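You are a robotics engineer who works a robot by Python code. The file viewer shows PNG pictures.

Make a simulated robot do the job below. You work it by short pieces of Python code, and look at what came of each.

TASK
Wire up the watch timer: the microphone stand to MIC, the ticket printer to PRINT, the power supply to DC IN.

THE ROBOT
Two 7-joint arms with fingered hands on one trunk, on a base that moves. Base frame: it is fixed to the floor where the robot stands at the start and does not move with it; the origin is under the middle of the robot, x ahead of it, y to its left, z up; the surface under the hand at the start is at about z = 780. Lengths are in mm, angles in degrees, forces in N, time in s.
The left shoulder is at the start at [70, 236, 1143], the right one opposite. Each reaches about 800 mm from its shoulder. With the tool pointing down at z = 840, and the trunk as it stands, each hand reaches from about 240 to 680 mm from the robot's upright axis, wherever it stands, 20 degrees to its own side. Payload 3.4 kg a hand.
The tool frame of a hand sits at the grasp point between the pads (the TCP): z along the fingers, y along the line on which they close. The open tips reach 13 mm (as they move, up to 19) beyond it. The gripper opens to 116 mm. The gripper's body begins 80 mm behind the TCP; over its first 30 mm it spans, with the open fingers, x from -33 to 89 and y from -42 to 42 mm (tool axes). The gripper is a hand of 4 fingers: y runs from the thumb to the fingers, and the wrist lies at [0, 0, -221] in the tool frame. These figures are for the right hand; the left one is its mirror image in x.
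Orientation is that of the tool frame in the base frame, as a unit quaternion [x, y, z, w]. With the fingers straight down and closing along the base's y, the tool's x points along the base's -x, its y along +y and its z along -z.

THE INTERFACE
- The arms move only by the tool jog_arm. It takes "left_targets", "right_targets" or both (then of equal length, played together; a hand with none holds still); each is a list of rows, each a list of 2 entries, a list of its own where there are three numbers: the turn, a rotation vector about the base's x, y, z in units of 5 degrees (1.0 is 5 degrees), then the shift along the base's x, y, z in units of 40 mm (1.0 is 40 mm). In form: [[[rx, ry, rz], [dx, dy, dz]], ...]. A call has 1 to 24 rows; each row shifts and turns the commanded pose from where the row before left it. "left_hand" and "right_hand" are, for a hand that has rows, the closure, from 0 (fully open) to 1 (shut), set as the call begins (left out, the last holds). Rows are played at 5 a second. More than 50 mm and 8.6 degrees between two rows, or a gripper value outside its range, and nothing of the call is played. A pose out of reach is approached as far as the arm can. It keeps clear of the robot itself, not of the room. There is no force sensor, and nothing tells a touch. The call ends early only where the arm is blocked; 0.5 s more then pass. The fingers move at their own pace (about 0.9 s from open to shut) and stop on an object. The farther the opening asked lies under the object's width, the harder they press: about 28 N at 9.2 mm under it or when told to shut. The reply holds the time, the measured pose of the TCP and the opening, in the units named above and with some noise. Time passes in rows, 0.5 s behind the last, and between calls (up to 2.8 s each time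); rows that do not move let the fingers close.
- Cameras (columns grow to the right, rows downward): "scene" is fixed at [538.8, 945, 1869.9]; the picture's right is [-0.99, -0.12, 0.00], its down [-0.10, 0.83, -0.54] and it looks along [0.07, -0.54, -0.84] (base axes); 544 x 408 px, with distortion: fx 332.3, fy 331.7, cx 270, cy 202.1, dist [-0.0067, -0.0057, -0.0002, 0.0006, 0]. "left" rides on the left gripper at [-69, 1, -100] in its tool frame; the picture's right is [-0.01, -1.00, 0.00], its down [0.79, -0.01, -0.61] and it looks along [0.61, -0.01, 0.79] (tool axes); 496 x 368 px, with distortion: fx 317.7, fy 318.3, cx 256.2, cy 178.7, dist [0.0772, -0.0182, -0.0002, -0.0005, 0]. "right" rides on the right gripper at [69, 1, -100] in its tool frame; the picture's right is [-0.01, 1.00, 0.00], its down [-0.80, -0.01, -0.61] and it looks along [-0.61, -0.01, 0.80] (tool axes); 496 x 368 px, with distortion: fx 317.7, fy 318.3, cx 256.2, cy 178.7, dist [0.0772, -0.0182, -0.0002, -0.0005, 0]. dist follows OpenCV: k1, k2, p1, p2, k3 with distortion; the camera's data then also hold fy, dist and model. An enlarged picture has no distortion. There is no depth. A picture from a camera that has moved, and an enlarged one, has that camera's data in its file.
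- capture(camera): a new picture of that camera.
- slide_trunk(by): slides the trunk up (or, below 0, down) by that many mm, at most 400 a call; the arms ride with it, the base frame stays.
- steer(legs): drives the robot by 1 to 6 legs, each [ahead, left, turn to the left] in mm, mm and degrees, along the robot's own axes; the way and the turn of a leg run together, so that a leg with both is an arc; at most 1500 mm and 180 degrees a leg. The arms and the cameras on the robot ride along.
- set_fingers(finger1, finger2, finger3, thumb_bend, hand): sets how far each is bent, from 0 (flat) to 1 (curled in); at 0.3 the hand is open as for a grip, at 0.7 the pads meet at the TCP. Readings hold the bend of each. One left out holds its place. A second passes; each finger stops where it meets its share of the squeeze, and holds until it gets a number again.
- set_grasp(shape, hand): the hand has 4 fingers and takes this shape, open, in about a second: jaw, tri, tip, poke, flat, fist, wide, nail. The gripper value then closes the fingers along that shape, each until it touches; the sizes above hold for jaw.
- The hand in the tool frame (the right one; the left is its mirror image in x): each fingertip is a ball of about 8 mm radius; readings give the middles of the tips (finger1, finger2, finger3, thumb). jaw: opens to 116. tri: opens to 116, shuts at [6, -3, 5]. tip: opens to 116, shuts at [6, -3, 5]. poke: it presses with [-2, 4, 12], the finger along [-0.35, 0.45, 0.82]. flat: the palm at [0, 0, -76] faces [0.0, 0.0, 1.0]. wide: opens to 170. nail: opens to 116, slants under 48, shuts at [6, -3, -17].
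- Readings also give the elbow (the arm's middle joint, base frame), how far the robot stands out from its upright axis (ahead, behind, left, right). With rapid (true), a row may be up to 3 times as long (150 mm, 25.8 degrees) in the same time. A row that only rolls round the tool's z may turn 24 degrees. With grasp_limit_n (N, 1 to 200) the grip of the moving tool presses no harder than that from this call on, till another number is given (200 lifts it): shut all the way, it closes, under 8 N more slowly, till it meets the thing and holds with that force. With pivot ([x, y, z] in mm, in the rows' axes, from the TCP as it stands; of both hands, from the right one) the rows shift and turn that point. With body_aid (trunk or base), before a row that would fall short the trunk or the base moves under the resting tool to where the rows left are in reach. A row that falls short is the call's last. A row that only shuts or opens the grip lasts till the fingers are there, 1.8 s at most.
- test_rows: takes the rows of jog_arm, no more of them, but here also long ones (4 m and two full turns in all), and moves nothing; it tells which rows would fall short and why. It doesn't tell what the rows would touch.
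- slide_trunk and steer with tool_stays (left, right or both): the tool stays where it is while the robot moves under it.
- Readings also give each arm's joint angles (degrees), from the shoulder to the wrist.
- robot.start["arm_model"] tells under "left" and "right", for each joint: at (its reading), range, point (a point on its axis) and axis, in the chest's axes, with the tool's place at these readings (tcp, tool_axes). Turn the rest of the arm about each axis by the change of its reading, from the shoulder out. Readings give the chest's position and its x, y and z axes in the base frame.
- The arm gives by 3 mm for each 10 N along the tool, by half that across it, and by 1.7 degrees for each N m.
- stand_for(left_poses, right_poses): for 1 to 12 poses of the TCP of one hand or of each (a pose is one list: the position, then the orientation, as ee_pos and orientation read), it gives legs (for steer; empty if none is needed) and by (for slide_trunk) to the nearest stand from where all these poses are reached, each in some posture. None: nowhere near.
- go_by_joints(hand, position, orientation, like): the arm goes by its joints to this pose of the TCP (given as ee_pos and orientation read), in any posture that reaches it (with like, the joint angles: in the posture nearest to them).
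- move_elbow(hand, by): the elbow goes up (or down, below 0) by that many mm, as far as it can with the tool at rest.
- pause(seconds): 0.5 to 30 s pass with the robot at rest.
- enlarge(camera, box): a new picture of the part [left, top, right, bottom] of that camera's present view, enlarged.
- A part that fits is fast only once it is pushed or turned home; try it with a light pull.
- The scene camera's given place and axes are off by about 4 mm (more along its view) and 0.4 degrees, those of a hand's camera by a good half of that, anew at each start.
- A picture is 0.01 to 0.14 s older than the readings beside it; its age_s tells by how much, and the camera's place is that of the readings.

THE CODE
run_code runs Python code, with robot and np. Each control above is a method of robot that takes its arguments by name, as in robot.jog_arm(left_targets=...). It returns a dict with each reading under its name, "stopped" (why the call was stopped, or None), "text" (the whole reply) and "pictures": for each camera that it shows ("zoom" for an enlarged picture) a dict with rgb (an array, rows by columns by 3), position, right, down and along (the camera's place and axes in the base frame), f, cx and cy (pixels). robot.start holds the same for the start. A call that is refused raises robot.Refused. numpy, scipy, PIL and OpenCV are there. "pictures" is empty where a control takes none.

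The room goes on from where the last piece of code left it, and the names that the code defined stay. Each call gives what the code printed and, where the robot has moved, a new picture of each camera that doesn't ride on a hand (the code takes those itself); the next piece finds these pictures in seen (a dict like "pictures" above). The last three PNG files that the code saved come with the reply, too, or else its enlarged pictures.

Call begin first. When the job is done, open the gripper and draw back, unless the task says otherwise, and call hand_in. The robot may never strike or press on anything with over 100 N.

Request:
begin()

```text
The code runs in /workdir/runs/start0.
time_s: 0.0
left_ee_pos: [383.0, 149.9, 1119.1]
left_orientation: [0.0, 1.0, 0.0, 0.0]
left_finger_gap: 116.1
left_shape: jaw
left_bend: [0.3, 0.3, 0.3, 0.3]
left_fingertips: [[-18.1, 66.6, 5.2], [19.5, 65.4, 5.3], [19.8, -66.3, 5.0], [-18.5, -65.9, 5.8]]
left_joint angles: [102.7, 42.9, -67.4, 110.3, -68.8, 115.2, -15.9]
left_elbow: [280.4, 403.2, 1203.5]
right_ee_pos: [359.2, -200.5, 1175.7]
right_orientation: [0.0, 1.0, 0.001, 0.0]
right_finger_gap: 116.1
right_shape: jaw
right_bend: [0.3, 0.3, 0.3, 0.3]
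right_fingertips: [[18.9, 66.2, 5.6], [-19.2, 65.6, 5.1], [-18.7, -65.8, 5.6], [18.2, -66.6, 4.6]]
right_joint angles: [-2.9, 146.6, 33.1, 108.5, -29.3, 88.8, 127.3]
right_elbow: [106.6, -373.9, 1379.0]
trunk travel left (down, up): [-650.0, 290.0]
robot x, y, heading: [1.2, 0.2, 0.1]
stands out: [478.0, 263.0, 473.0, 449.0]
chest position: [2.3, 0.9, 1142.6]
chest axes: [[1.0, 0.0, -0.0021], [0.0, 1.0, 0.0], [0.0021, 0.0, 1.0]]
at 0 s; pictures: scene
```

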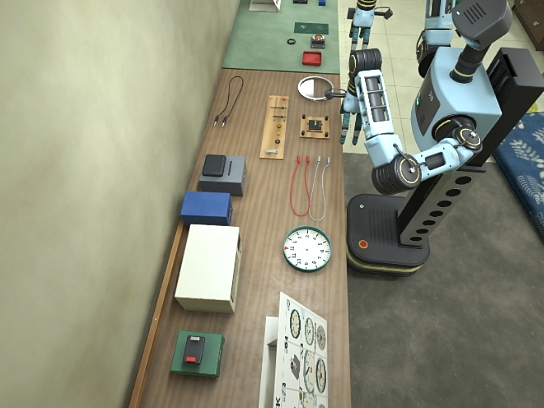

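```python
import json
print({k:(v if k not in('pictures','text','arm_model') else type(v)) for k,v in robot.start.items()})
print(robot.start['arm_model'])
from PIL import Image
def save(p,name):
    Image.fromarray(np.asarray(p['rgb']).astype(np.uint8)).save(name)
r=robot.enlarge(camera='scene',box=[160,130,350,330]); save(r['pictures']['zoom'],'a.png')
print({k:v for k,v in r['pictures']['zoom'].items() if k!='rgb'}, r['pictures']['zoom']['rgb'].shape)
r=robot.enlarge(camera='scene',box=[190,50,350,200]); save(r['pictures']['zoom'],'b.png')
r=robot.enlarge(camera='scene',box=[140,270,350,408]); save(r['pictures']['zoom'],'c.png')
```

```text
{'stopped': None, 'text': <class 'str'>, 'time_s': 0.0, 'left_ee_pos': [383.0, 149.9, 1119.1], 'left_orientation': [0.0, 1.0, 0.0, 0.0], 'left_finger_gap': 116.1, 'left_shape': 'jaw', 'left_bend': [0.3, 0.3, 0.3, 0.3], 'left_fingertips': [[-18.1, 66.6, 5.2], [19.5, 65.4, 5.3], [19.8, -66.3, 5.0], [-18.5, -65.9, 5.8]], 'left_joint angles': [102.7, 42.9, -67.4, 110.3, -68.8, 115.2, -15.9], 'left_elbow': [280.4, 403.2, 1203.5], 'right_ee_pos': [359.2, -200.5, 1175.7], 'right_orientation': [0.0, 1.0, 0.001, 0.0], 'right_finger_gap': 116.1, 'right_shape': 'jaw', 'right_bend': [0.3, 0.3, 0.3, 0.3], 'right_fingertips': [[18.9, 66.2, 5.6], [-19.2, 65.6, 5.1], [-18.7, -65.8, 5.6], [18.2, -66.6, 4.6]], 'right_joint angles': [-2.9, 146.6, 33.1, 108.5, -29.3, 88.8, 127.3], 'right_elbow': [106.6, -373.9, 1379.0], 'trunk travel left (down, up)': [-650.0, 290.0], 'robot x, y, heading': [1.2, 0.2, 0.1], 'stands out': [478.0, 263.0, 473.0, 449.0], 'chest position': [2.3, 0.9, 1142.6], 'chest axes': [[1.0, 0.0, -0.0021], [0.0, 1.0, 0.0], [0.0021, 0.0, 1.0]], 'pictures': <class 'dict'>, 'arm_model': <class 'dict'>}
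{'left': {'at': [102.7, 42.88, -67.35, 110.3, -68.76, 115.17, -15.9], 'range': [[-66.0, 170.0], [-23.0, 147.0], [-147.0, 147.0], [2.0, 144.0], [-164.0, 164.0], [-115.0, 115.0], [-172.0, 172.0]], 'point': [[67.6, 169.2, 0.2], [67.6, 236.1, 0.2], [126.2, 291.9, 13.6], [278.1, 402.8, 59.5], [326.5, 329.9, 110.4], [377.3, 150.3, 198.4], [377.5, 150.2, 143.4]], 'axis': [[0.0, -1.0, 0.0], [-0.222, 0.0, 0.9751], [-0.7145, -0.6804, -0.1626], [0.4603, -0.2822, -0.8417], [-0.2462, 0.8703, -0.4265], [0.9617, 0.2739, 0.0038], [-0.004, 0.0003, 1.0]], 'slides': [False, False, False, False, False, False, False], 'tcp': [378.2, 150.2, -23.0], 'tool_axes': [[-1.0, 0.0001, -0.004], [0.0001, 1.0, -0.0003], [0.004, -0.0003, -1.0]]}, 'right': {'at': [-2.89, 146.56, 33.07, 108.45, -29.26, 88.8, 127.34], 'range': [[-66.0, 170.0], [-23.0, 147.0], [-147.0, 147.0], [2.0, 144.0], [-164.0, 164.0], [-115.0, 115.0], [-172.0, 172.0]], 'point': [[67.6, -169.2, 0.2], [67.6, -236.1, 0.2], [70.9, -281.3, 68.6], [103.0, -373.7, 235.7], [189.0, -325.7, 259.0], [353.1, -200.5, 255.4], [353.3, -200.5, 200.4]], 'axis': [[0.0, -1.0, 0.0], [-0.9988, 0.0, 0.0483], [0.0403, -0.551, 0.8336], [-0.5227, 0.6994, 0.4875], [0.795, 0.6063, -0.0174], [-0.6064, 0.7951, -0.0013], [0.0036, 0.0011, -1.0]], 'slides': [False, False, False, False, False, False, False], 'tcp': [353.9, -200.3, 34.0], 'tool_axes': [[-1.0, 0.0001, -0.0036], [0.0001, 1.0, 0.0011], [0.0036, 0.0011, -1.0]]}}
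{'position': array([ 538.8,  945. , 1869.9]), 'right': array([-0.9928, -0.1201,  0.    ]), 'down': array([-0.1009,  0.8342, -0.5421]), 'along': array([ 0.0651, -0.5382, -0.8403]), 'f': 677.8, 'cx': 302.8, 'cy': 147.3, 'age_s': 0.106} (410, 544, 3)
at 0 s; pictures: a.png, b.png, c.png
```

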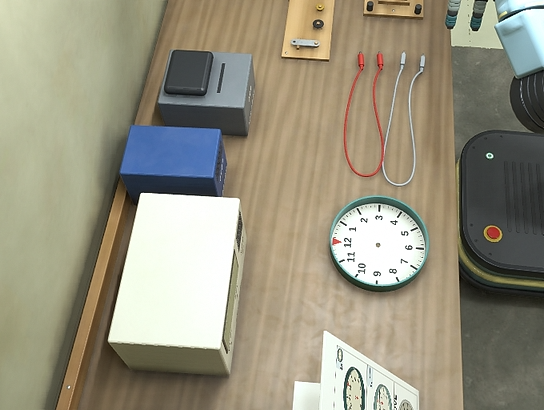

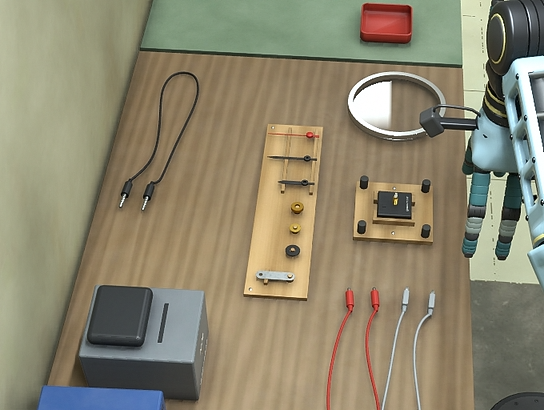

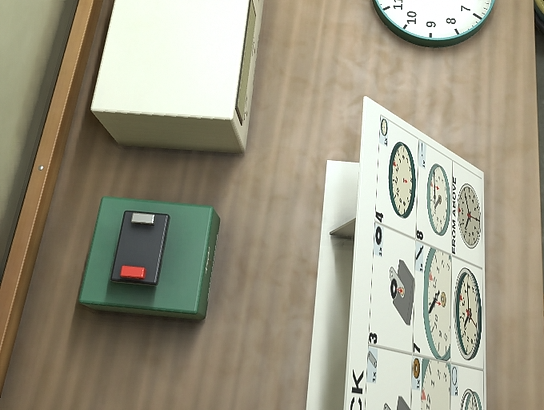

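```python
import cv2
from scipy.spatial.transform import Rotation as Rot
def ray(p,u,v):
    fx=p['f']; fy=p.get('fy',fx)
    if p.get('dist') is not None:
        K=np.array([[fx,0,p['cx']],[0,fy,p['cy']],[0,0,1.]])
        x,y=cv2.undistortPoints(np.array([[[u,v]]],float),K,np.array(p['dist'],float))[0,0]
    else:
        x=(u-p['cx'])/fx;y=(v-p['cy'])/fy
    d=np.array(p['right'])*x+np.array(p['down'])*y+np.array(p['along'])
    return np.array(p['position'],float),d/np.linalg.norm(d)
def onz(p,u,v,z=780):
    o,d=ray(p,u,v); return o+d*(z-o[2])/d[2]
def onx(p,u,v,x):
    o,d=ray(p,u,v); return o+d*(x-o[0])/d[0]
def proj(p,P):
    q=np.array(P,float)-np.array(p['position'])
    c=np.array([q@p['right'],q@p['down'],q@p['along']])
    fx=p['f']; fy=p.get('fy',fx)
    K=np.array([[fx,0,p['cx']],[0,fy,p['cy']],[0,0,1.]])
    return cv2.projectPoints(c[None],np.zeros(3),np.zeros(3),K,np.array(p.get('dist',np.zeros(5)),float))[0][0,0]
def tri(obs):
    A=np.zeros((3,3));b=np.zeros(3);rs=[]
    for p,u,v in obs:
        o,d=ray(p,u,v);M=np.eye(3)-np.outer(d,d);A+=M;b+=M@o;rs.append((o,M))
    X=np.linalg.solve(A,b)
    return X,[round(float(np.linalg.norm(M@(X-o))),2) for o,M in rs]
np.set_printoptions(precision=2,suppress=True,linewidth=160)
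S=robot.start['pictures']['scene']
print({k:v for k,v in S.items() if k!='rgb'})
for n,(u,v) in dict(red1=(298,160),red2=(307,160),grey1=(319,160),grey2=(328,161),redloop=(301,215),blk1=(216,121),blk2=(225,121),blkloop=(237,76),timer_fl=(234,313),printer_fl=(243,195),blue_fl=(229,226),green_fl=(217,378),edge1=(343,160),edge2=(349,330),clock=(307,250),wall=(160,330)).items():
    print(n,onz(S,u,v))
for h in ['left','right']:
    r=robot.capture(camera=h); save(r['pictures'][h],h+'.png')
    print({k:v for k,v in r['pictures'][h].items() if k!='rgb'})
```

```text
{'position': array([ 538.8,  945. , 1869.9]), 'right': array([-0.99, -0.12,  0.  ]), 'down': array([-0.1 ,  0.83, -0.54]), 'along': array([ 0.07, -0.54, -0.84]), 'f': 332.3, 'cx': 270.0, 'cy': 202.1, 'fy': 331.7, 'dist': array([-0.01, -0.01, -0.  ,  0.  ,  0.  ]), 'model': 'radial', 'age_s': 0.106}
red1 [530.7   20.82 780.  ]
red2 [492.72  16.22 780.  ]
grey1 [442.07  10.09 780.  ]
grey2 [403.94  11.03 780.  ]
redloop [499.03 290.9  780.  ]
blk1 [ 925.81 -168.13  780.  ]
blk2 [ 884.33 -173.1   780.  ]
blkloop [ 886.57 -505.43  780.  ]
timer_fl [687.15 682.69 780.  ]
printer_fl [733.37 226.51 780.  ]
blue_fl [762.35 370.85 780.  ]
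green_fl [703.38 872.38 780.  ]
edge1 [340.76  -2.18 780.  ]
edge2 [320.62 691.02 780.  ]
clock [467.59 433.53 780.  ]
wall [908.11 762.55 780.  ]
{'position': array([ 453.5,  149.9, 1218.4]), 'right': array([ 0.01, -1.  ,  0.  ]), 'down': array([-0.8 , -0.01,  0.61]), 'along': array([-0.61, -0.01, -0.8 ]), 'f': 317.7, 'cx': 256.2, 'cy': 178.7, 'fy': 318.3, 'dist': array([ 0.08, -0.02, -0.  , -0.  ,  0.  ]), 'model': 'radial', 'age_s': 0.096}
{'position': array([ 290.1, -200.9, 1276.5]), 'right': array([0.01, 1.  , 0.  ]), 'down': array([ 0.8 , -0.01,  0.61]), 'along': array([ 0.61, -0.  , -0.8 ]), 'f': 317.7, 'cx': 256.2, 'cy': 178.7, 'fy': 318.3, 'dist': array([ 0.08, -0.02, -0.  , -0.  ,  0.  ]), 'model': 'radial', 'age_s': 0.118}
at 0 s; pictures: left.png, right.png
```

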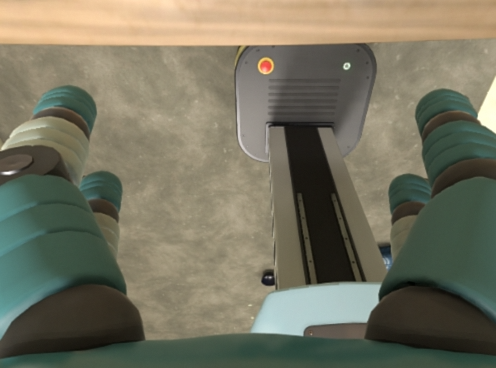

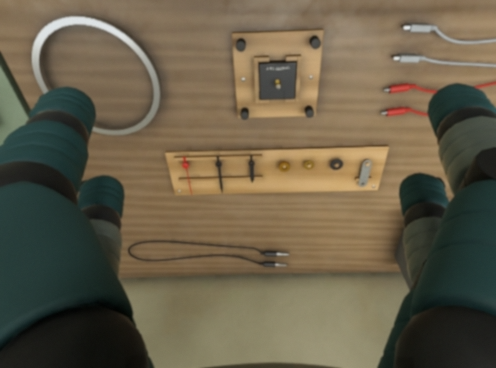

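```python
b=onz(S,327,320);print(b)
o,d=ray(S,280,292);print(o+d*(b[1]-o[1])/d[1])
for n,(u,v),(u2,v2) in [('timer',(234,313),(231,301)),('printer',(243,195),(241,182)),('green',(217,378),(216,373))]:
    b=onz(S,u,v);o,d=ray(S,u2,v2);print(n,b,o+d*(b[1]-o[1])/d[1])
last=dict(robot.start)
def upd(r):
    global last
    for k,v in r.items():
        if k not in('pictures',): last[k]=v
    if r.get('stopped'): print('STOPPED',r['stopped'])
    return r
def pose(h): return np.array(last[h+'_ee_pos'],float),Rot.from_quat(last[h+'_orientation'])
def st(h):
    p,R=pose(h); M=R.as_matrix()
    print(h,'t',last['time_s'],'pos',p,'x',M[:,0],'y',M[:,1],'z',M[:,2],'gap',last[h+'_finger_gap'],'\n  J',last[h+'_joint angles'],'elbow',last[h+'_elbow'],'base',last['robot x, y, heading'],'chestz',last['chest position'][2])
def rows_to(p0,R0,p1,R1,step=40,astep=7):
    dp=np.array(p1,float)-p0; rv=(R1*R0.inv()).as_rotvec(degrees=True)
    n=int(max(1,np.ceil(np.linalg.norm(dp)/step),np.ceil(np.linalg.norm(rv)/astep)))
    return [[(rv/n/5).tolist(),(dp/n/40).tolist()] for i in range(n)]
def play(h,rows,**kw):
    for i in range(0,len(rows),24):
        r=upd(robot.jog_arm(**{h+'_targets':rows[i:i+24]},**kw))
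        if r.get('stopped'): print(r['text'][:600]); break
    return r
def mv(h,p1=None,R1=None,step=40,astep=7,**kw):
    p0,R0=pose(h)
    return play(h,rows_to(p0,R0,p0 if p1 is None else p1,R0 if R1 is None else R1,step,astep),**kw)
def rel(h,d,step=40,**kw):
    d=np.array(d,float);n=int(max(1,np.ceil(np.linalg.norm(d)/step)))
    return play(h,[[[0,0,0],(d/n/40).tolist()]]*n,**kw)
def test(h,p1,R1):
    p0,R0=pose(h)
    r=robot.test_rows(**{h+'_targets':rows_to(p0,R0,p1,R1,100,20)}); print(r['text'])
    return r
def cap(c,name=None,rot=False,scale=1):
    r=upd(robot.capture(camera=c)); p=r['pictures'][c]
    if name:
        im=Image.fromarray(np.asarray(p['rgb']).astype(np.uint8))
        if rot: im=im.rotate(180)
        if scale!=1: im=im.resize((int(im.width*scale),int(im.height*scale)),Image.LANCZOS)
        im.save(name)
    return p
def zoom(c,box,name=None,rot=False):
    r=upd(robot.enlarge(camera=c,box=[int(round(b)) for b in box])); p=r['pictures']['zoom']
    if name:
        im=Image.fromarray(np.asarray(p['rgb']).astype(np.uint8))
        if rot: im=im.rotate(180)
        im.save(name)
    return p
RD=Rot.from_quat([0,1,0,0])
def Rz(a): return Rot.from_euler('z',a,degrees=True)
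def Ry(a): return Rot.from_euler('y',a,degrees=True)
def Rx(a): return Rot.from_euler('x',a,degrees=True)
r=test('right',[450,-200,1000],Ry(-25)*RD)
print({k:v for k,v in r.items() if k!='text'})
```

```text
[389.85 668.69 780.  ]
[ 545.7   668.69 1005.4 ]
timer [687.15 682.69 780.  ] [683.43 682.69 914.36]
printer [733.37 226.51 780.  ] [734.96 226.51 866.67]
green [703.38 872.38 780.  ] [683.94 872.38 940.3 ]
every row is in reach
right fingertips at the last pose, as now bent (base frame): [[433.0, -134.0, 988.0], [468.0, -134.0, 1004.0], [468.0, -266.0, 1004.0], [433.0, -266.0, 988.0]]
{'stopped': None, 'every row is in reach': '', 'right fingertips at the last pose, as now bent (base frame)': [[433.0, -134.0, 988.0], [468.0, -134.0, 1004.0], [468.0, -266.0, 1004.0], [433.0, -266.0, 988.0]], 'pictures': {}}
at 0 s; pictures: scene
```

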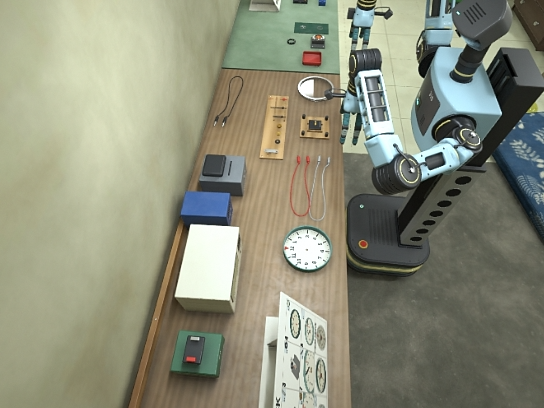

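```python
r=upd(robot.steer(legs=[[0,420,0]])); st('left'); st('right')
mv('right',[470,230,960],Ry(-30)*RD); st('right')
p1=cap('right','a.png',rot=True,scale=2)
```

```text
left t 2.8 pos [ 381.8  559.5 1118.5] x [-1. -0.  0.] y [0. 1. 0.] z [-0.  0. -1.] gap 116.1 
  J [102.6, 42.9, -67.4, 110.3, -68.8, 115.1, -15.9] elbow [280.9, 812.2, 1202.1] base [-0.4, 412.8, -0.0] chestz 1143.6
right t 2.8 pos [ 359.4  208.8 1175.8] x [-1. -0.  0.] y [0. 1. 0.] z [-0.  0. -1.] gap 116.1 
  J [-2.9, 146.6, 33.0, 108.5, -29.3, 88.8, 127.3] elbow [107.4, 37.1, 1379.9] base [-0.4, 412.8, -0.0] chestz 1143.6
right t 4.9 pos [470.  234.3 961.9] x [-0.87  0.   -0.5 ] y [ 0.  1. -0.] z [ 0.5  -0.   -0.87] gap 116.1 
  J [-49.2, 129.0, 49.9, 131.0, -106.7, 62.0, 171.8] elbow [224.6, -23.0, 1250.4] base [-0.5, 412.9, -0.0] chestz 1142.5
at 5 s; pictures: scene, a.png
```

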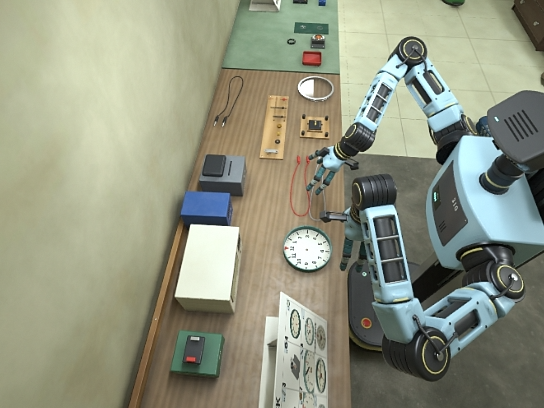

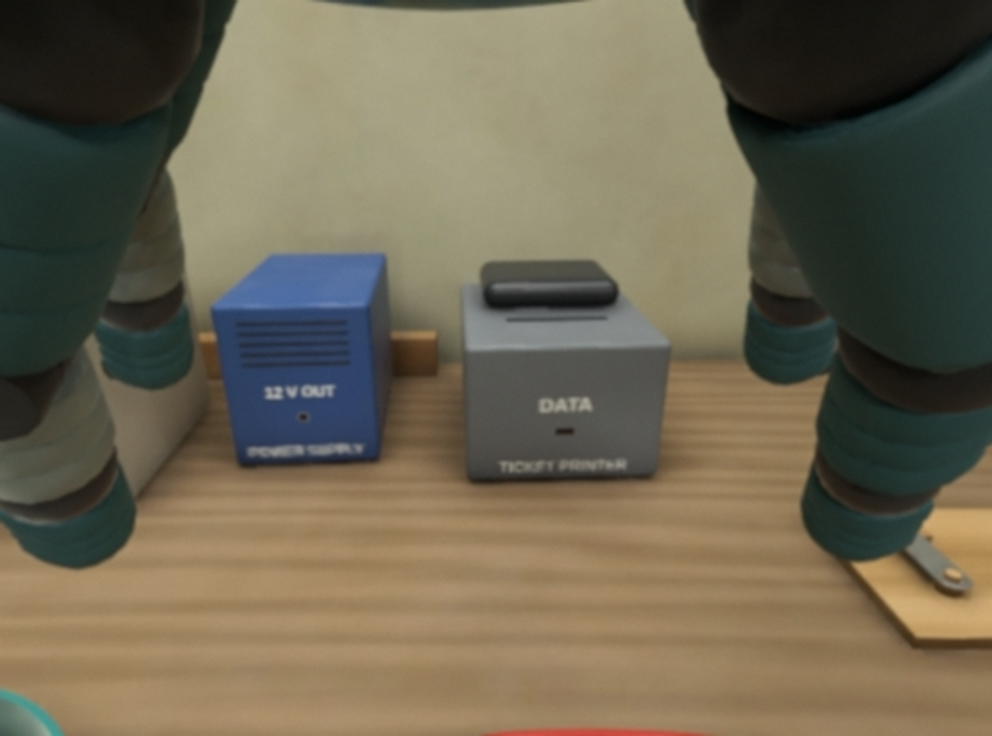

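```python
def rbox(x0,y0,x1,y1,s=2): # box in rotated, scaled picture -> raw
    return [496-x1/s,368-y1/s,496-x0/s,368-y0/s]
zA=zoom('right',rbox(460,330,680,490),'a.png',rot=True)
zB=zoom('right',rbox(200,320,420,480),'b.png',rot=True)
print(zA['rgb'].shape,{k:v for k,v in zA.items() if k!='rgb'})
```

```text
(369, 496, 3) {'position': array([ 361.6,  233.8, 1015.2]), 'right': array([0.01, 1.  , 0.  ]), 'down': array([ 0.39, -0.  ,  0.92]), 'along': array([ 0.92, -0.01, -0.39]), 'f': 1443.1, 'cx': 451.3, 'cy': 255.4, 'age_s': 0.111}
at 5 s; pictures: a.png, b.png
```

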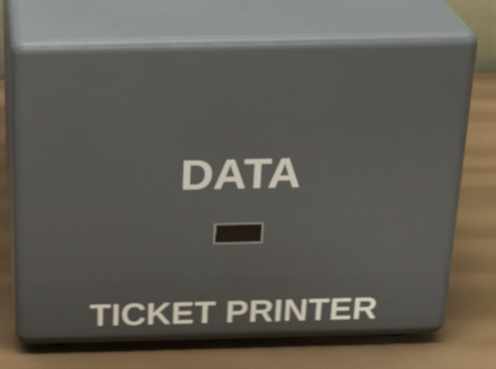

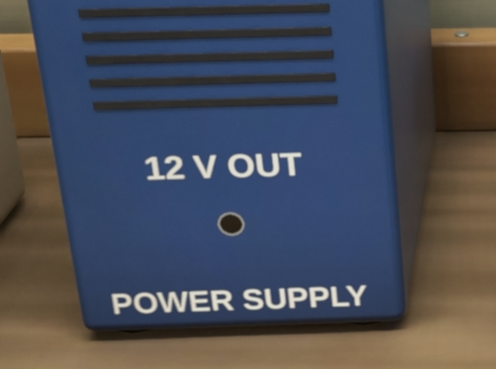

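```python
AM=robot.start['arm_model']
def fk_chest(h,q,allj=False):
    m=AM[h];R=np.eye(3);t=np.zeros(3);pts=[];axs=[]
    for i in range(7):
        a=np.array(m['axis'][i]);a=a/np.linalg.norm(a);p=np.array(m['point'][i])
        pts.append(R@p+t);axs.append(R@a)
        Ri=Rot.from_rotvec(a*np.radians(q[i]-m['at'][i])).as_matrix()
        t=R@(p-Ri@p)+t;R=R@Ri
    P=R@np.array(m['tcp'])+t;M=R@np.array(m['tool_axes']).T
    return (P,M,np.array(pts),np.array(axs)) if allj else (P,M)
def chest(): return np.array(last['chest position'],float),np.array(last['chest axes'],float).T
def fk(h,q):
    c,C=chest();P,M=fk_chest(h,q);return c+C@P,C@M
for h in ['left','right']:
    print(fk(h,last[h+'_joint angles']),pose(h)[0])
def ik(h,P,R,q0,c=None,C=None,it=100,center=0.3):
    if c is None: c,C=chest()
    if C is None: C=np.eye(3)
    Pt=C.T@(np.array(P,float)-c);Mt=C.T@R.as_matrix()
    rg=np.array(AM[h]['range']);q=np.array(q0,float);mid=rg.mean(1);hw=(rg[:,1]-rg[:,0])/2
    for k in range(it):
        p,M,pts,axs=fk_chest(h,q,True)
        e=np.r_[(Pt-p)/300,Rot.from_matrix(Mt@M.T).as_rotvec()]
        J=np.vstack([np.cross(axs,p-pts).T/300,axs.T])
        Jp=J.T@np.linalg.inv(J@J.T+1e-4*np.eye(6))
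        u=(q-mid)/hw
        dq=Jp@e+(np.eye(7)-np.linalg.pinv(J)@J)@(-center*u**5*(k<it-15))
        n=np.abs(dq).max()
        if n>0.3:dq*=0.3/n
        q=np.clip(q+np.degrees(dq),rg[:,0],rg[:,1])
        if center==0 and np.linalg.norm(e)<1e-4:break
    return q,np.linalg.norm(e),np.minimum(q-rg[:,0],rg[:,1]-q).min(),c+C@pts[3]
def iks(h,P,R,n=25,c=None,show=True):
    rg=np.array(AM[h]['range']);out=[];rs=np.random.RandomState(0)
    for i in range(n):
        q,e,m,el=ik(h,P,R,rs.uniform(rg[:,0],rg[:,1]),c=c,it=60)
        if e<3e-3 and not any(np.abs(q-o[0]).max()<25 for o in out): out.append((q,m,el))
    out.sort(key=lambda o:-o[1])
    if show:
        for q,m,el in out[:5]: print('  ',q.round(0),'margin',round(m),'elbow',el.round(0))
    return out
import time;t=time.time()
print('right fwd');iks('right',[680,300,820],Ry(-30)*RD)
print('left fwd cam under');iks('left',[680,520,820],Ry(-30)*Rz(180)*RD)
print('left cam over');iks('left',[680,520,820],Ry(-30)*RD)
print('right cam over');iks('right',[680,300,820],Ry(-30)*Rz(180)*RD)
print(time.time()-t)
```

```text
(array([ 380.93,  560.31, 1119.56]), array([[-1., -0.,  0.],
       [-0.,  1., -0.],
       [-0., -0., -1.]])) [ 382.1  562.3 1117.7]
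(array([467.51, 232.44, 962.91]), array([[-0.87,  0.  ,  0.5 ],
       [ 0.  ,  1.  , -0.  ],
       [-0.5 , -0.  , -0.87]])) [470.  234.3 961.9]
right fwd
   [ 65.  15. -69.  59.  42. -65. -46.] margin 38 elbow [ 319.  127. 1035.]
   [  73.   17.  -85.   59. -127.   60.  140.] margin 32 elbow [ 328.  121. 1065.]
   [ 51.   6. -40.  59.  19. -73. -59.] margin 29 elbow [298. 163. 989.]
left fwd cam under
   [ 65.  15. -69.  59.  42. -65. -46.] margin 38 elbow [ 319.  693. 1035.]
   [  73.   17.  -85.   59. -127.   60.  140.] margin 32 elbow [ 329.  700. 1065.]
   [ 51.   6. -40.  59.  19. -73. -59.] margin 29 elbow [298. 657. 989.]
left cam over
   [  79.   17.  -96.   59. -119.   56.  -37.] margin 40 elbow [ 334.  699. 1086.]
   [ 51.   6. -40.  59.  19. -73. 121.] margin 29 elbow [298. 657. 989.]
   [ 44. -22.  10.  59. 155.  71. -86.] margin 1 elbow [268. 549. 978.]
right cam over
   [  79.   17.  -96.   59. -119.   56.  -37.] margin 40 elbow [ 334.  121. 1086.]
   [ 51.   6. -40.  59.  19. -73. 121.] margin 29 elbow [298. 163. 988.]
   [ 44. -22.  10.  59. 155.  71. -87.] margin 1 elbow [268. 271. 978.]
8.968358993530273
at 5 s; pictures: none, as the robot has not moved
```

```python
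iks('right',[480,400,960],Rz(20)*Ry(-30)*RD,n=15)
test('right',[480,400,960],Rz(20)*Ry(-30)*RD)
iks('left',[400,560,1100],Ry(-15)*Rz(180)*RD,n=15)
test('left',[400,560,1120],Rz(179)*RD)
test('left',[400,560,1120],Rz(-179)*RD)
```

```text
[ 85.  30. -83. 115.  61. -83. -25.] margin 29 elbow [ 321.   64. 1124.]
   [  78.   29.  -77.  115. -123.   87.  153.] margin 19 elbow [ 320.   67. 1098.]
   [ 22. -23. -25. 115. 164. 114.  89.] margin 0 elbow [187. 292. 923.]
right hand would fall short: row 2 (row 2: joint 1, 2 at its end (1 is at the shoulder); short by 35.0 mm and 4.0 degrees; another posture of the arm reaches the last pose; with body_aid the robot looks for a place from which the rows are in reach)
right fingertips at the last pose, as now bent (base frame): [[442.0, 455.0, 945.0], [473.0, 466.0, 964.0], [519.0, 342.0, 964.0], [488.0, 331.0, 945.0]]
   [-31. 135.  61. 121. 118. -80. -24.] margin 12 elbow [ 190.  824. 1316.]
   [ 133.   50. -101.  121.  -70.   90.  160.] margin 12 elbow [ 221.  836. 1273.]
   [-19. 141.  49. 121. -54.  72. 150.] margin 6 elbow [ 163.  804. 1348.]
every row is in reach
left fingertips at the last pose, as now bent (base frame): [[380.0, 493.0, 1116.0], [418.0, 493.0, 1116.0], [420.0, 625.0, 1116.0], [382.0, 625.0, 1116.0]]
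left hand would fall short: row 8, 9 (row 8: joint 6, 7 at its end (1 is at the shoulder); short by 1.0 mm and 5.0 degrees; another posture of the arm reaches the last pose; with body_aid the robot looks for a place from which the rows are in reach)
left fingertips at the last pose, as now bent (base frame): [[382.0, 493.0, 1116.0], [420.0, 493.0, 1116.0], [418.0, 625.0, 1116.0], [380.0, 625.0, 1116.0]]
at 5 s; pictures: scene
```

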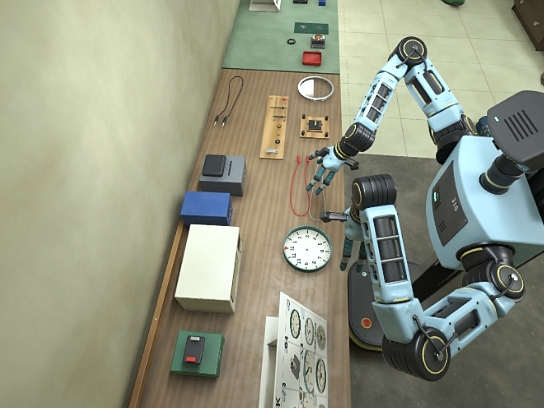

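```python
mv('left',[400,560,1120],Rz(179)*RD); st('left')
RL=Rz(180)*RD
test('left',[490,540,1000],Ry(-20)*RL)
```

```text
left t 11.8 pos [ 400.   559.5 1121.9] x [ 1.   -0.02 -0.01] y [-0.02 -1.   -0.  ] z [-0.01  0.   -1.  ] gap 116.1 
  J [135.0, 42.0, -105.8, 105.9, -54.5, 96.5, 149.9] elbow [232.0, 810.3, 1294.2] base [-0.4, 412.9, -0.0] chestz 1143.3
every row is in reach
left fingertips at the last pose, as now bent (base frame): [[474.0, 473.0, 988.0], [510.0, 474.0, 1001.0], [510.0, 606.0, 1001.0], [474.0, 605.0, 988.0]]
at 12 s; pictures: scene
```

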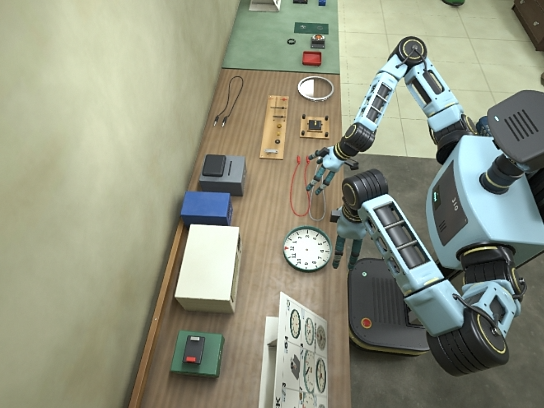

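```python
mv('left',[490,530,980],Ry(-20)*RL); st('left')
p2=cap('left','a.png',rot=True,scale=2)
```

```text
left t 13.8 pos [488.3 527.9 979.2] x [0.94 0.   0.35] y [ 0. -1.  0.] z [ 0.35 -0.   -0.94] gap 116.1 
  J [123.2, 36.7, -117.9, 114.2, -88.7, 67.3, 164.8] elbow [274.3, 790.7, 1261.4] base [-0.4, 412.9, -0.0] chestz 1143.6
at 14 s; pictures: scene, a.png
```

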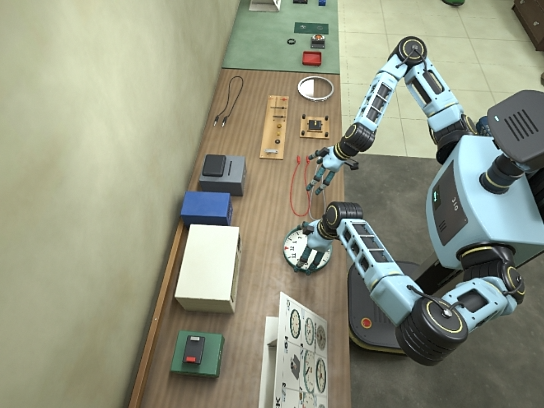

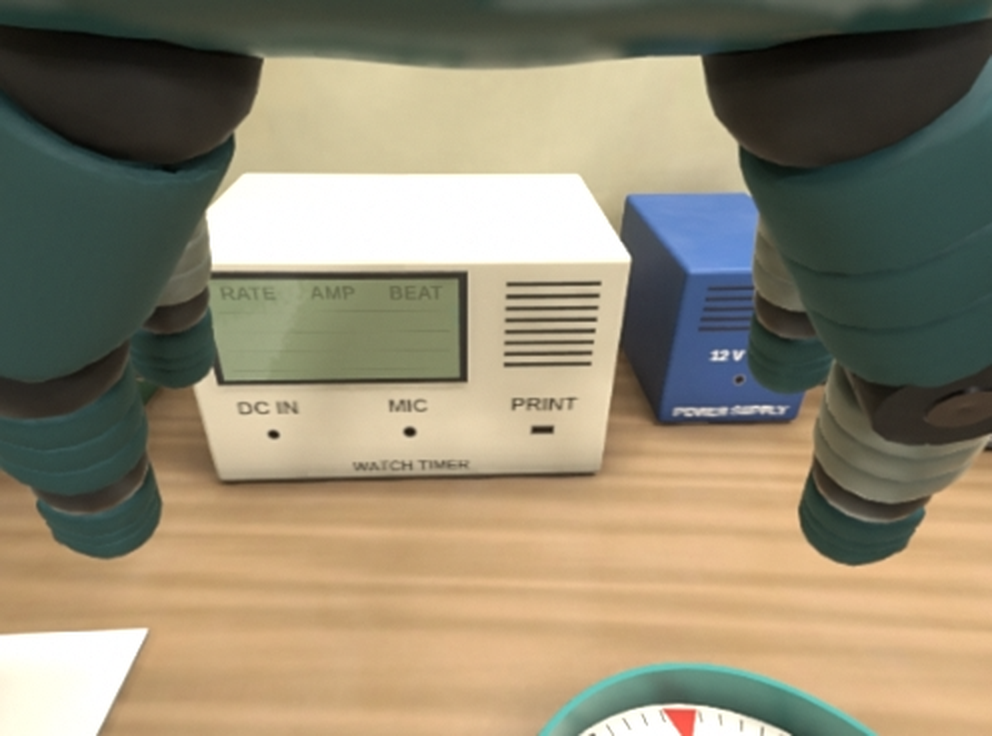

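```python
zT=zoom('left',rbox(200,330,620,500),'a.png',rot=True)
z1=zoom('scene',[285,148,340,185],'b.png')
z2=zoom('scene',[200,100,245,135],'c.png')
```

```text
at 14 s; pictures: a.png, b.png, c.png
```

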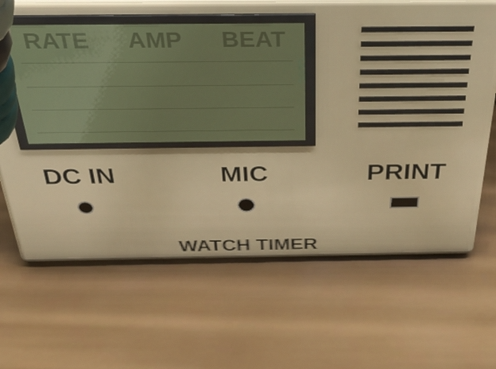

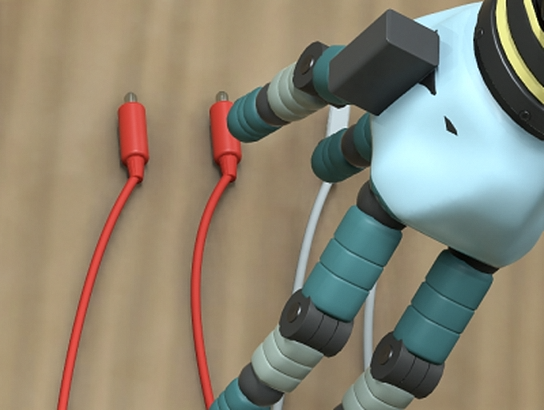

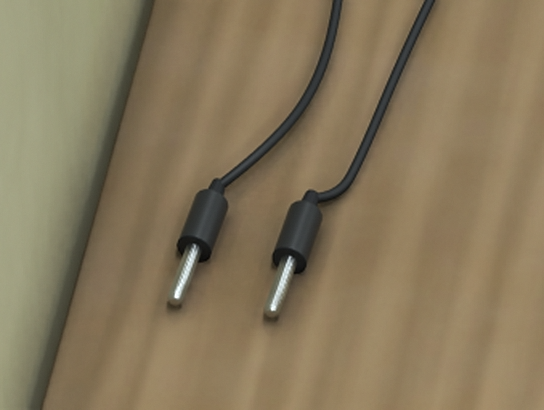

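```python
def rp(p,u,v):  # pixel in 180-rotated picture -> raw
    H,W=p['rgb'].shape[:2]; return (p,W-1-u,H-1-v)
for n,uv in dict(bl=(22,259),br=(474,251)).items(): print(n,onz(*rp(zT,*uv),782))
for n,uv in dict(dc=(86,207),mic=(246,205),pr=(404,202)).items(): print(n,onx(*rp(zT,*uv),688))
for n,uv in dict(bl=(20,341),br=(443,331)).items(): print(n,onz(*rp(zA,*uv),782))
print('data',onx(*rp(zA,238,233),735))
for n,uv in dict(bl=(87,328),br=(402,319)).items(): print(n,onz(*rp(zB,*uv),782))
print('12V',onx(*rp(zB,231,224),762))
test('left',[590,600,1040],Rz(35)*Ry(-5)*RL)
```

```text
bl [694.33 688.81 782.  ]
br [704.65 449.89 782.  ]
dc [688.   646.82 821.6 ]
mic [688.   568.2  823.85]
pr [688.   491.26 826.68]
bl [739.99 238.08 782.  ]
br [744.39 107.97 782.  ]
data [735.   174.33 821.11]
bl [763.95 402.62 782.  ]
br [768.55 303.87 782.  ]
12V [762.   352.77 819.21]
every row is in reach
left fingertips at the last pose, as now bent (base frame): [[615.0, 537.0, 1033.0], [646.0, 559.0, 1037.0], [570.0, 667.0, 1037.0], [539.0, 645.0, 1033.0]]
at 14 s; pictures: scene
```

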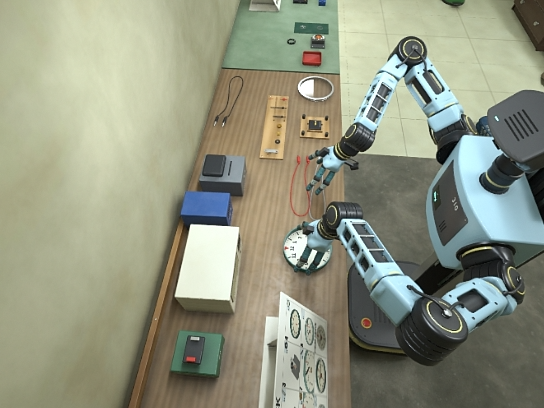

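```python
mv('left',[500,540,1070],Rz(10)*Ry(-10)*RL)
mv('left',[610,640,1070],Rz(35)*Ry(0)*RL); st('left')
p3=cap('left','a.png',rot=True,scale=2)
```

```text
left t 16.2 pos [ 612.6  641.4 1069.3] x [ 0.82  0.58 -0.01] y [ 0.58 -0.82 -0.01] z [-0.01  0.01 -1.  ] gap 116.1 
  J [114.4, 19.4, -114.6, 41.7, -63.1, 97.4, 144.1] elbow [317.9, 716.5, 1240.7] base [-0.4, 412.9, -0.0] chestz 1142.7
at 16 s; pictures: scene, a.png
```

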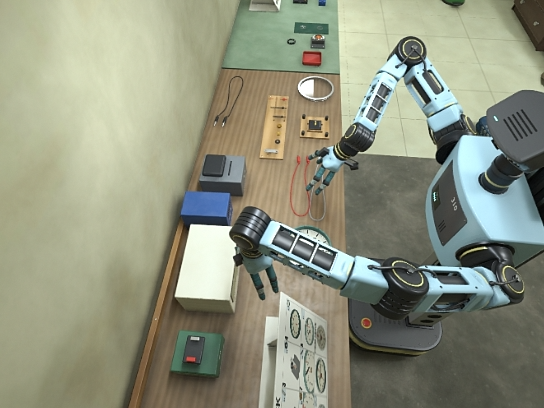

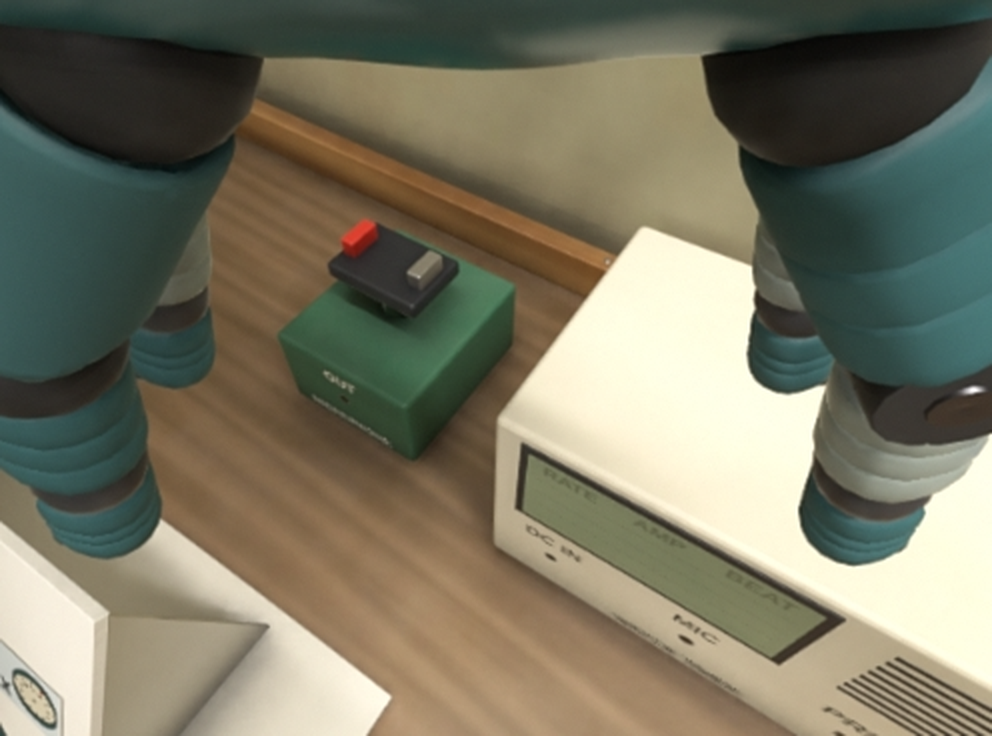

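```python
zM=zoom('left',rbox(260,310,460,470),'a.png',rot=True)
zT2=zoom('left',rbox(480,470,880,736),'b.png',rot=True)
def rq(p,u,v,s=2): return (p,495-(u/s-0.25),367-(v/s-0.25))
print('sign top corner',tri([rq(p3,107,612),(S,280,292)]))
print('sign foot corner',tri([rq(p3,391,696),(S,265.5,317),rq(p2,148,629)]))
print('mic fr bottom',onz(*rq(p3,414,459),782))
print('mic top corners',tri([rq(p3,409,405),(S,222.5,335)]),tri([rq(p3,280,333),(S,216,373)]))
print('timer top',tri([rq(p3,500,417),(S,231,301)]))
z3=zoom('scene',[240,280,350,408],'c.png')
```

```text
sign top corner (array([ 546.83,  681.18, 1044.07]), [1.44, 1.44])
sign foot corner (array([586.86, 683.59, 783.4 ]), [1.73, 1.95, 1.39])
mic fr bottom [709.13 767.99 782.  ]
mic top corners (array([703.34, 764.15, 853.87]), [4.64, 4.64]) (array([699.38, 865.06, 857.  ]), [2.53, 2.53])
timer top (array([683.68, 686.05, 935.1 ]), [3.97, 3.97])
at 16 s; pictures: a.png, b.png, c.png
```

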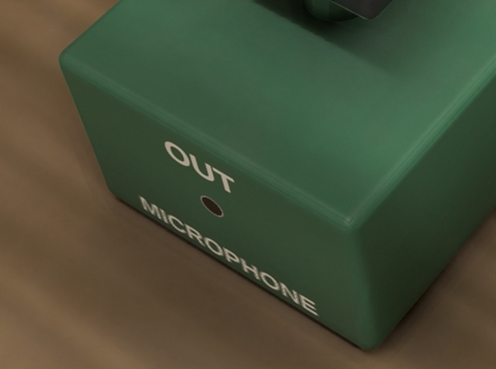

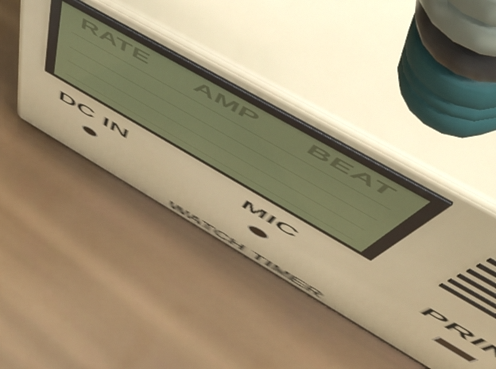

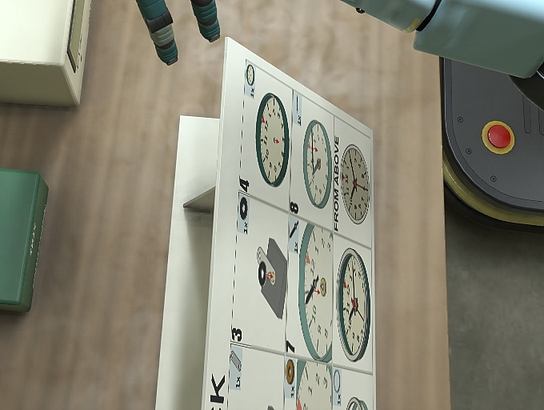

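```python
import datetime
rel('left',[0,-30,40])
mv('left',[480,520,1100],Rz(0)*Ry(-15)*RL); st('left')
upd(robot.steer(legs=[[-450,0,0]]))
upd(robot.slide_trunk(by=-250))
st('left');st('right')
p4=cap('right','a.png',rot=True,scale=2)
p5=cap('left','b.png',rot=True,scale=2)
```

```text
left t 18.9 pos [ 480.8  521.6 1098.7] x [ 0.97 -0.    0.26] y [-0. -1. -0.] z [ 0.26 -0.   -0.97] gap 116.1 
  J [131.7, 34.2, -108.7, 102.1, -69.5, 82.6, 152.8] elbow [256.5, 775.6, 1296.9] base [-0.4, 412.9, -0.0] chestz 1143.1
left t 25.8 pos [ 33.9 520.7 848.6] x [ 0.97 -0.    0.26] y [-0. -1. -0.] z [ 0.26 -0.   -0.97] gap 116.1 
  J [131.6, 34.1, -108.6, 101.8, -69.3, 82.8, 152.6] elbow [-188.5, 779.8, 1045.7] base [-446.4, 411.5, -0.3] chestz 893.8
right t 25.8 pos [ 22.9 234.3 711.8] x [-0.87 -0.   -0.5 ] y [ 0.  1. -0.] z [ 0.5  -0.   -0.87] gap 116.1 
  J [-49.3, 129.2, 49.6, 130.9, -107.1, 61.7, 172.1] elbow [-223.2, -19.5, 1003.5] base [-446.4, 411.5, -0.3] chestz 893.8
at 26 s; pictures: scene, a.png, b.png
```

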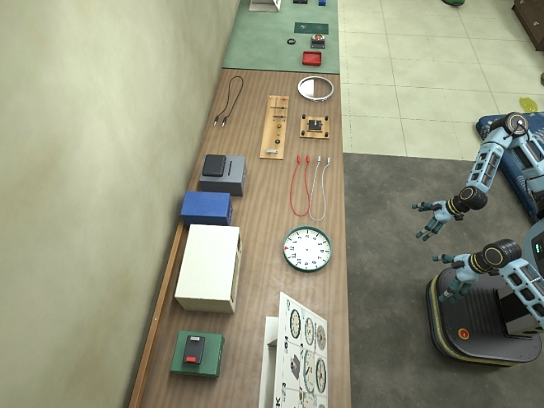

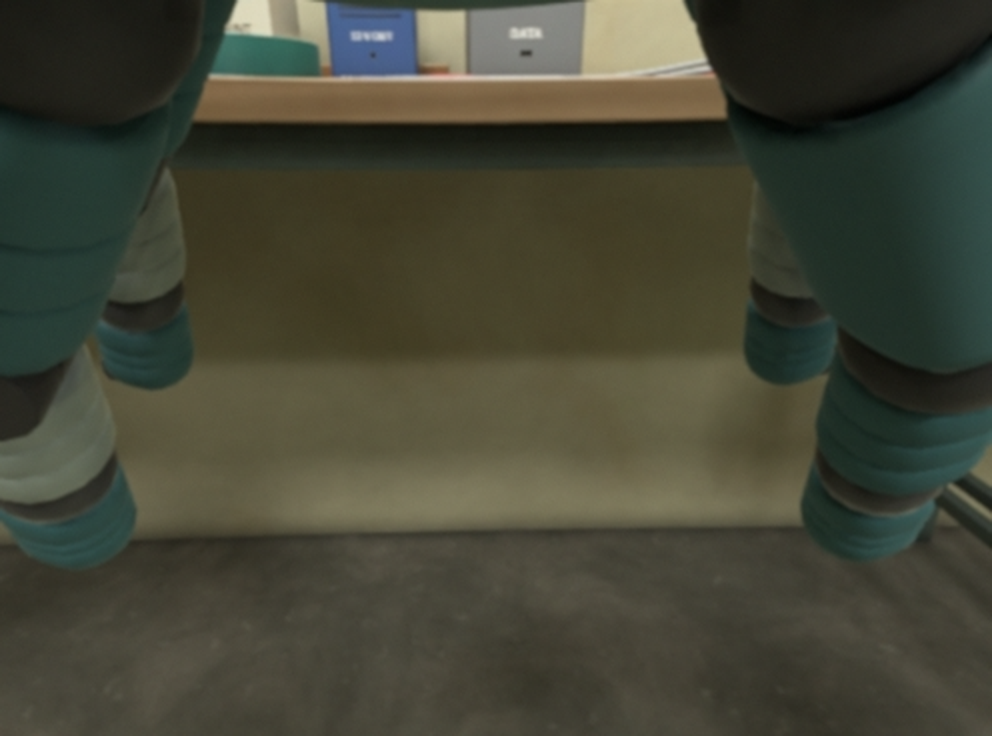

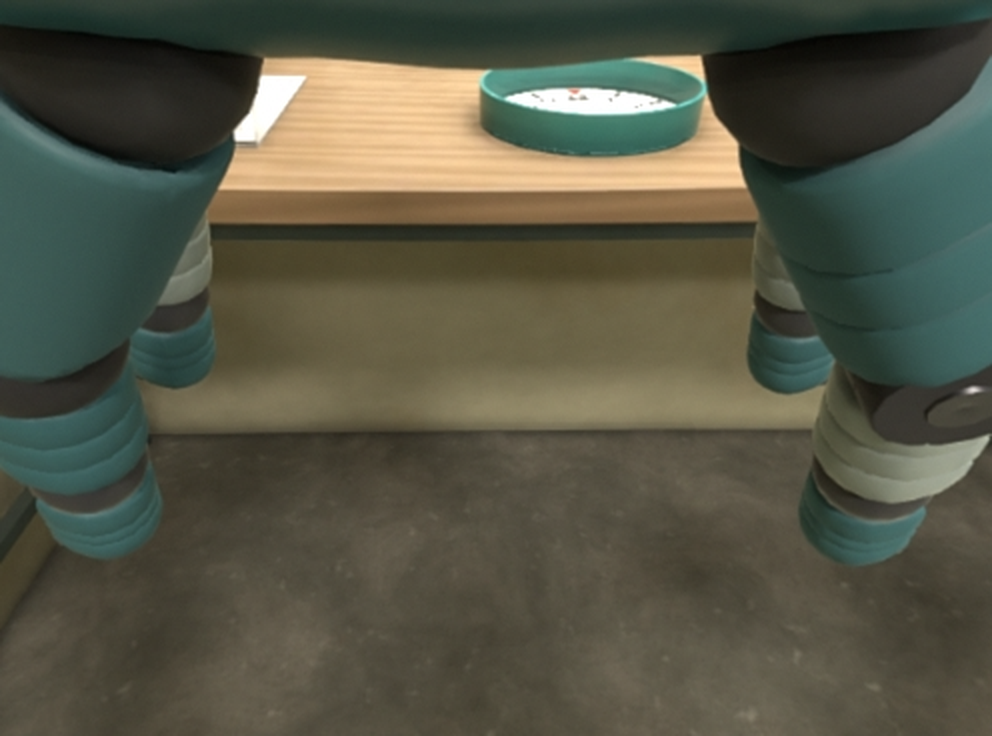

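```python
upd(robot.slide_trunk(by=300))
Z=[[[0,0,0],[0,0,0]]]
def grip(h,c,**kw):
    r=upd(robot.jog_arm(**{h+'_targets':Z,h+'_hand':c},**kw)); return r
def fs(h): print(h,last[h+'_shape'],'gap',last[h+'_finger_gap'],'bend',last[h+'_bend'],'tips',last[h+'_fingertips'])
ims=[]
for sh in ['jaw','tri','tip','nail']:
    upd(robot.set_grasp(shape=sh,hand='left')); fs('left')
    row=[]
    for c in [0.6,0.75,0.88,1]:
        grip('left',c); print(c,end=' '); fs('left')
        if c in(0.75,0.88): row.append(np.asarray(cap('left')['rgb'])[::-1,::-1])
    ims.append(np.vstack(row))
Image.fromarray(np.hstack(ims[:2]).astype(np.uint8)).save('a.png')
Image.fromarray(np.hstack(ims[2:]).astype(np.uint8)).save('b.png')
```

```text
left jaw gap 116.1 bend [0.3, 0.3, 0.3, 0.3] tips [[-18.1, 66.6, 5.2], [19.5, 65.4, 5.3], [19.8, -66.3, 5.0], [-18.5, -65.9, 5.8]]
0.6 left jaw gap 45.3 bend [0.55, 0.54, 0.55, 0.54] tips [[-19.0, 29.7, 5.0], [18.9, 30.3, 3.8], [18.7, -29.5, 4.9], [-19.3, -30.6, 4.3]]
0.75 left jaw gap 25.7 bend [0.67, 0.66, 0.67, 0.61] tips [[-18.7, 13.6, 2.9], [19.3, 15.0, 2.1], [18.4, -14.1, 2.4], [-19.2, -18.5, 2.9]]
0.88 left jaw gap 14.0 bend [0.68, 0.68, 0.68, 0.65] tips [[-19.1, 11.6, 2.9], [18.4, 11.6, 2.8], [18.9, -10.8, 3.1], [-19.2, -12.8, 4.7]]
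1 left jaw gap 0.0 bend [0.71, 0.71, 0.72, 0.71] tips [[-17.8, 4.6, 4.7], [19.2, 5.5, 3.2], [19.0, -3.7, 3.9], [-19.0, -4.1, 3.3]]
left tri gap 115.9 bend [0.33, 0.33, 0.34, 0.3] tips [[-19.2, 61.3, 6.6], [19.5, 61.7, 7.1], [18.8, -60.1, 6.6], [-18.7, -61.9, 6.4]]
0.6 left tri gap 45.4 bend [0.54, 0.54, 0.54, 0.54] tips [[-18.9, 30.8, 5.5], [18.4, 30.6, 5.4], [18.7, -30.8, 5.0], [-19.0, -31.4, 4.9]]
0.75 left tri gap 28.2 bend [0.61, 0.61, 0.61, 0.6] tips [[-19.3, 22.4, 3.5], [18.9, 21.5, 4.4], [19.7, -22.3, 3.7], [-19.0, -22.4, 5.6]]
0.88 left tri gap 15.2 bend [0.66, 0.66, 0.66, 0.65] tips [[-19.1, 14.2, 3.6], [18.8, 14.5, 3.8], [18.5, -15.2, 3.8], [-19.3, -15.1, 4.8]]
1 left tri gap 0.2 bend [0.71, 0.72, 0.71, 0.71] tips [[-19.0, 6.2, 4.6], [19.2, 3.9, 4.4], [18.6, -5.4, 3.6], [-18.7, -3.2, 3.2]]
left tip gap 115.1 bend [0.34, 0.35, 0.37, 0.3] tips [[-18.8, 60.3, 7.2], [19.6, 58.2, 7.0], [18.8, -56.0, 8.3], [-19.5, -64.6, 5.6]]
0.6 left tip gap 45.2 bend [0.54, 0.54, 0.54, 0.55] tips [[-18.7, 30.2, 5.4], [19.4, 30.5, 5.6], [18.8, -31.0, 5.4], [-19.1, -31.1, 4.5]]
0.75 left tip gap 27.3 bend [0.6, 0.61, 0.6, 0.61] tips [[-19.7, 22.9, 4.8], [18.8, 22.9, 4.5], [19.0, -21.0, 5.5], [-20.2, -22.4, 5.5]]
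0.88 left tip gap 14.3 bend [0.66, 0.66, 0.66, 0.65] tips [[-18.7, 15.6, 4.5], [19.3, 14.6, 4.7], [18.8, -14.3, 5.1], [-18.2, -14.4, 4.1]]
1 left tip gap 0.0 bend [0.72, 0.71, 0.72, 0.72] tips [[-18.5, 4.1, 4.7], [19.0, 5.1, 5.4], [18.9, -4.3, 5.3], [-18.8, -5.4, 3.6]]
left nail gap 114.9 bend [0.33, 0.33, 0.35, 0.3] tips [[-19.4, 60.6, 7.5], [18.9, 60.8, 5.8], [18.0, -59.1, 6.9], [-19.0, -61.6, 6.7]]
0.6 left nail gap 46.0 bend [0.59, 0.59, 0.59, 0.48] tips [[-19.2, 27.9, -14.1], [18.9, 28.8, -13.6], [18.8, -27.7, -14.8], [-18.4, -28.3, -13.7]]
0.75 left nail gap 28.2 bend [0.64, 0.64, 0.64, 0.48] tips [[-19.3, 21.9, -16.6], [19.7, 22.3, -17.0], [19.0, -21.2, -16.4], [-18.9, -22.5, -17.2]]
0.88 left nail gap 13.8 bend [0.71, 0.71, 0.71, 0.48] tips [[-19.2, 14.9, -18.4], [19.4, 15.2, -18.4], [18.6, -14.9, -18.3], [-18.1, -15.3, -16.5]]
1 left nail gap 0.0 bend [0.77, 0.77, 0.77, 0.56] tips [[-18.9, 5.1, -18.5], [19.1, 4.7, -18.6], [19.5, -5.0, -19.4], [-19.0, -3.2, -19.4]]
at 56 s; pictures: scene, a.png, b.png
```

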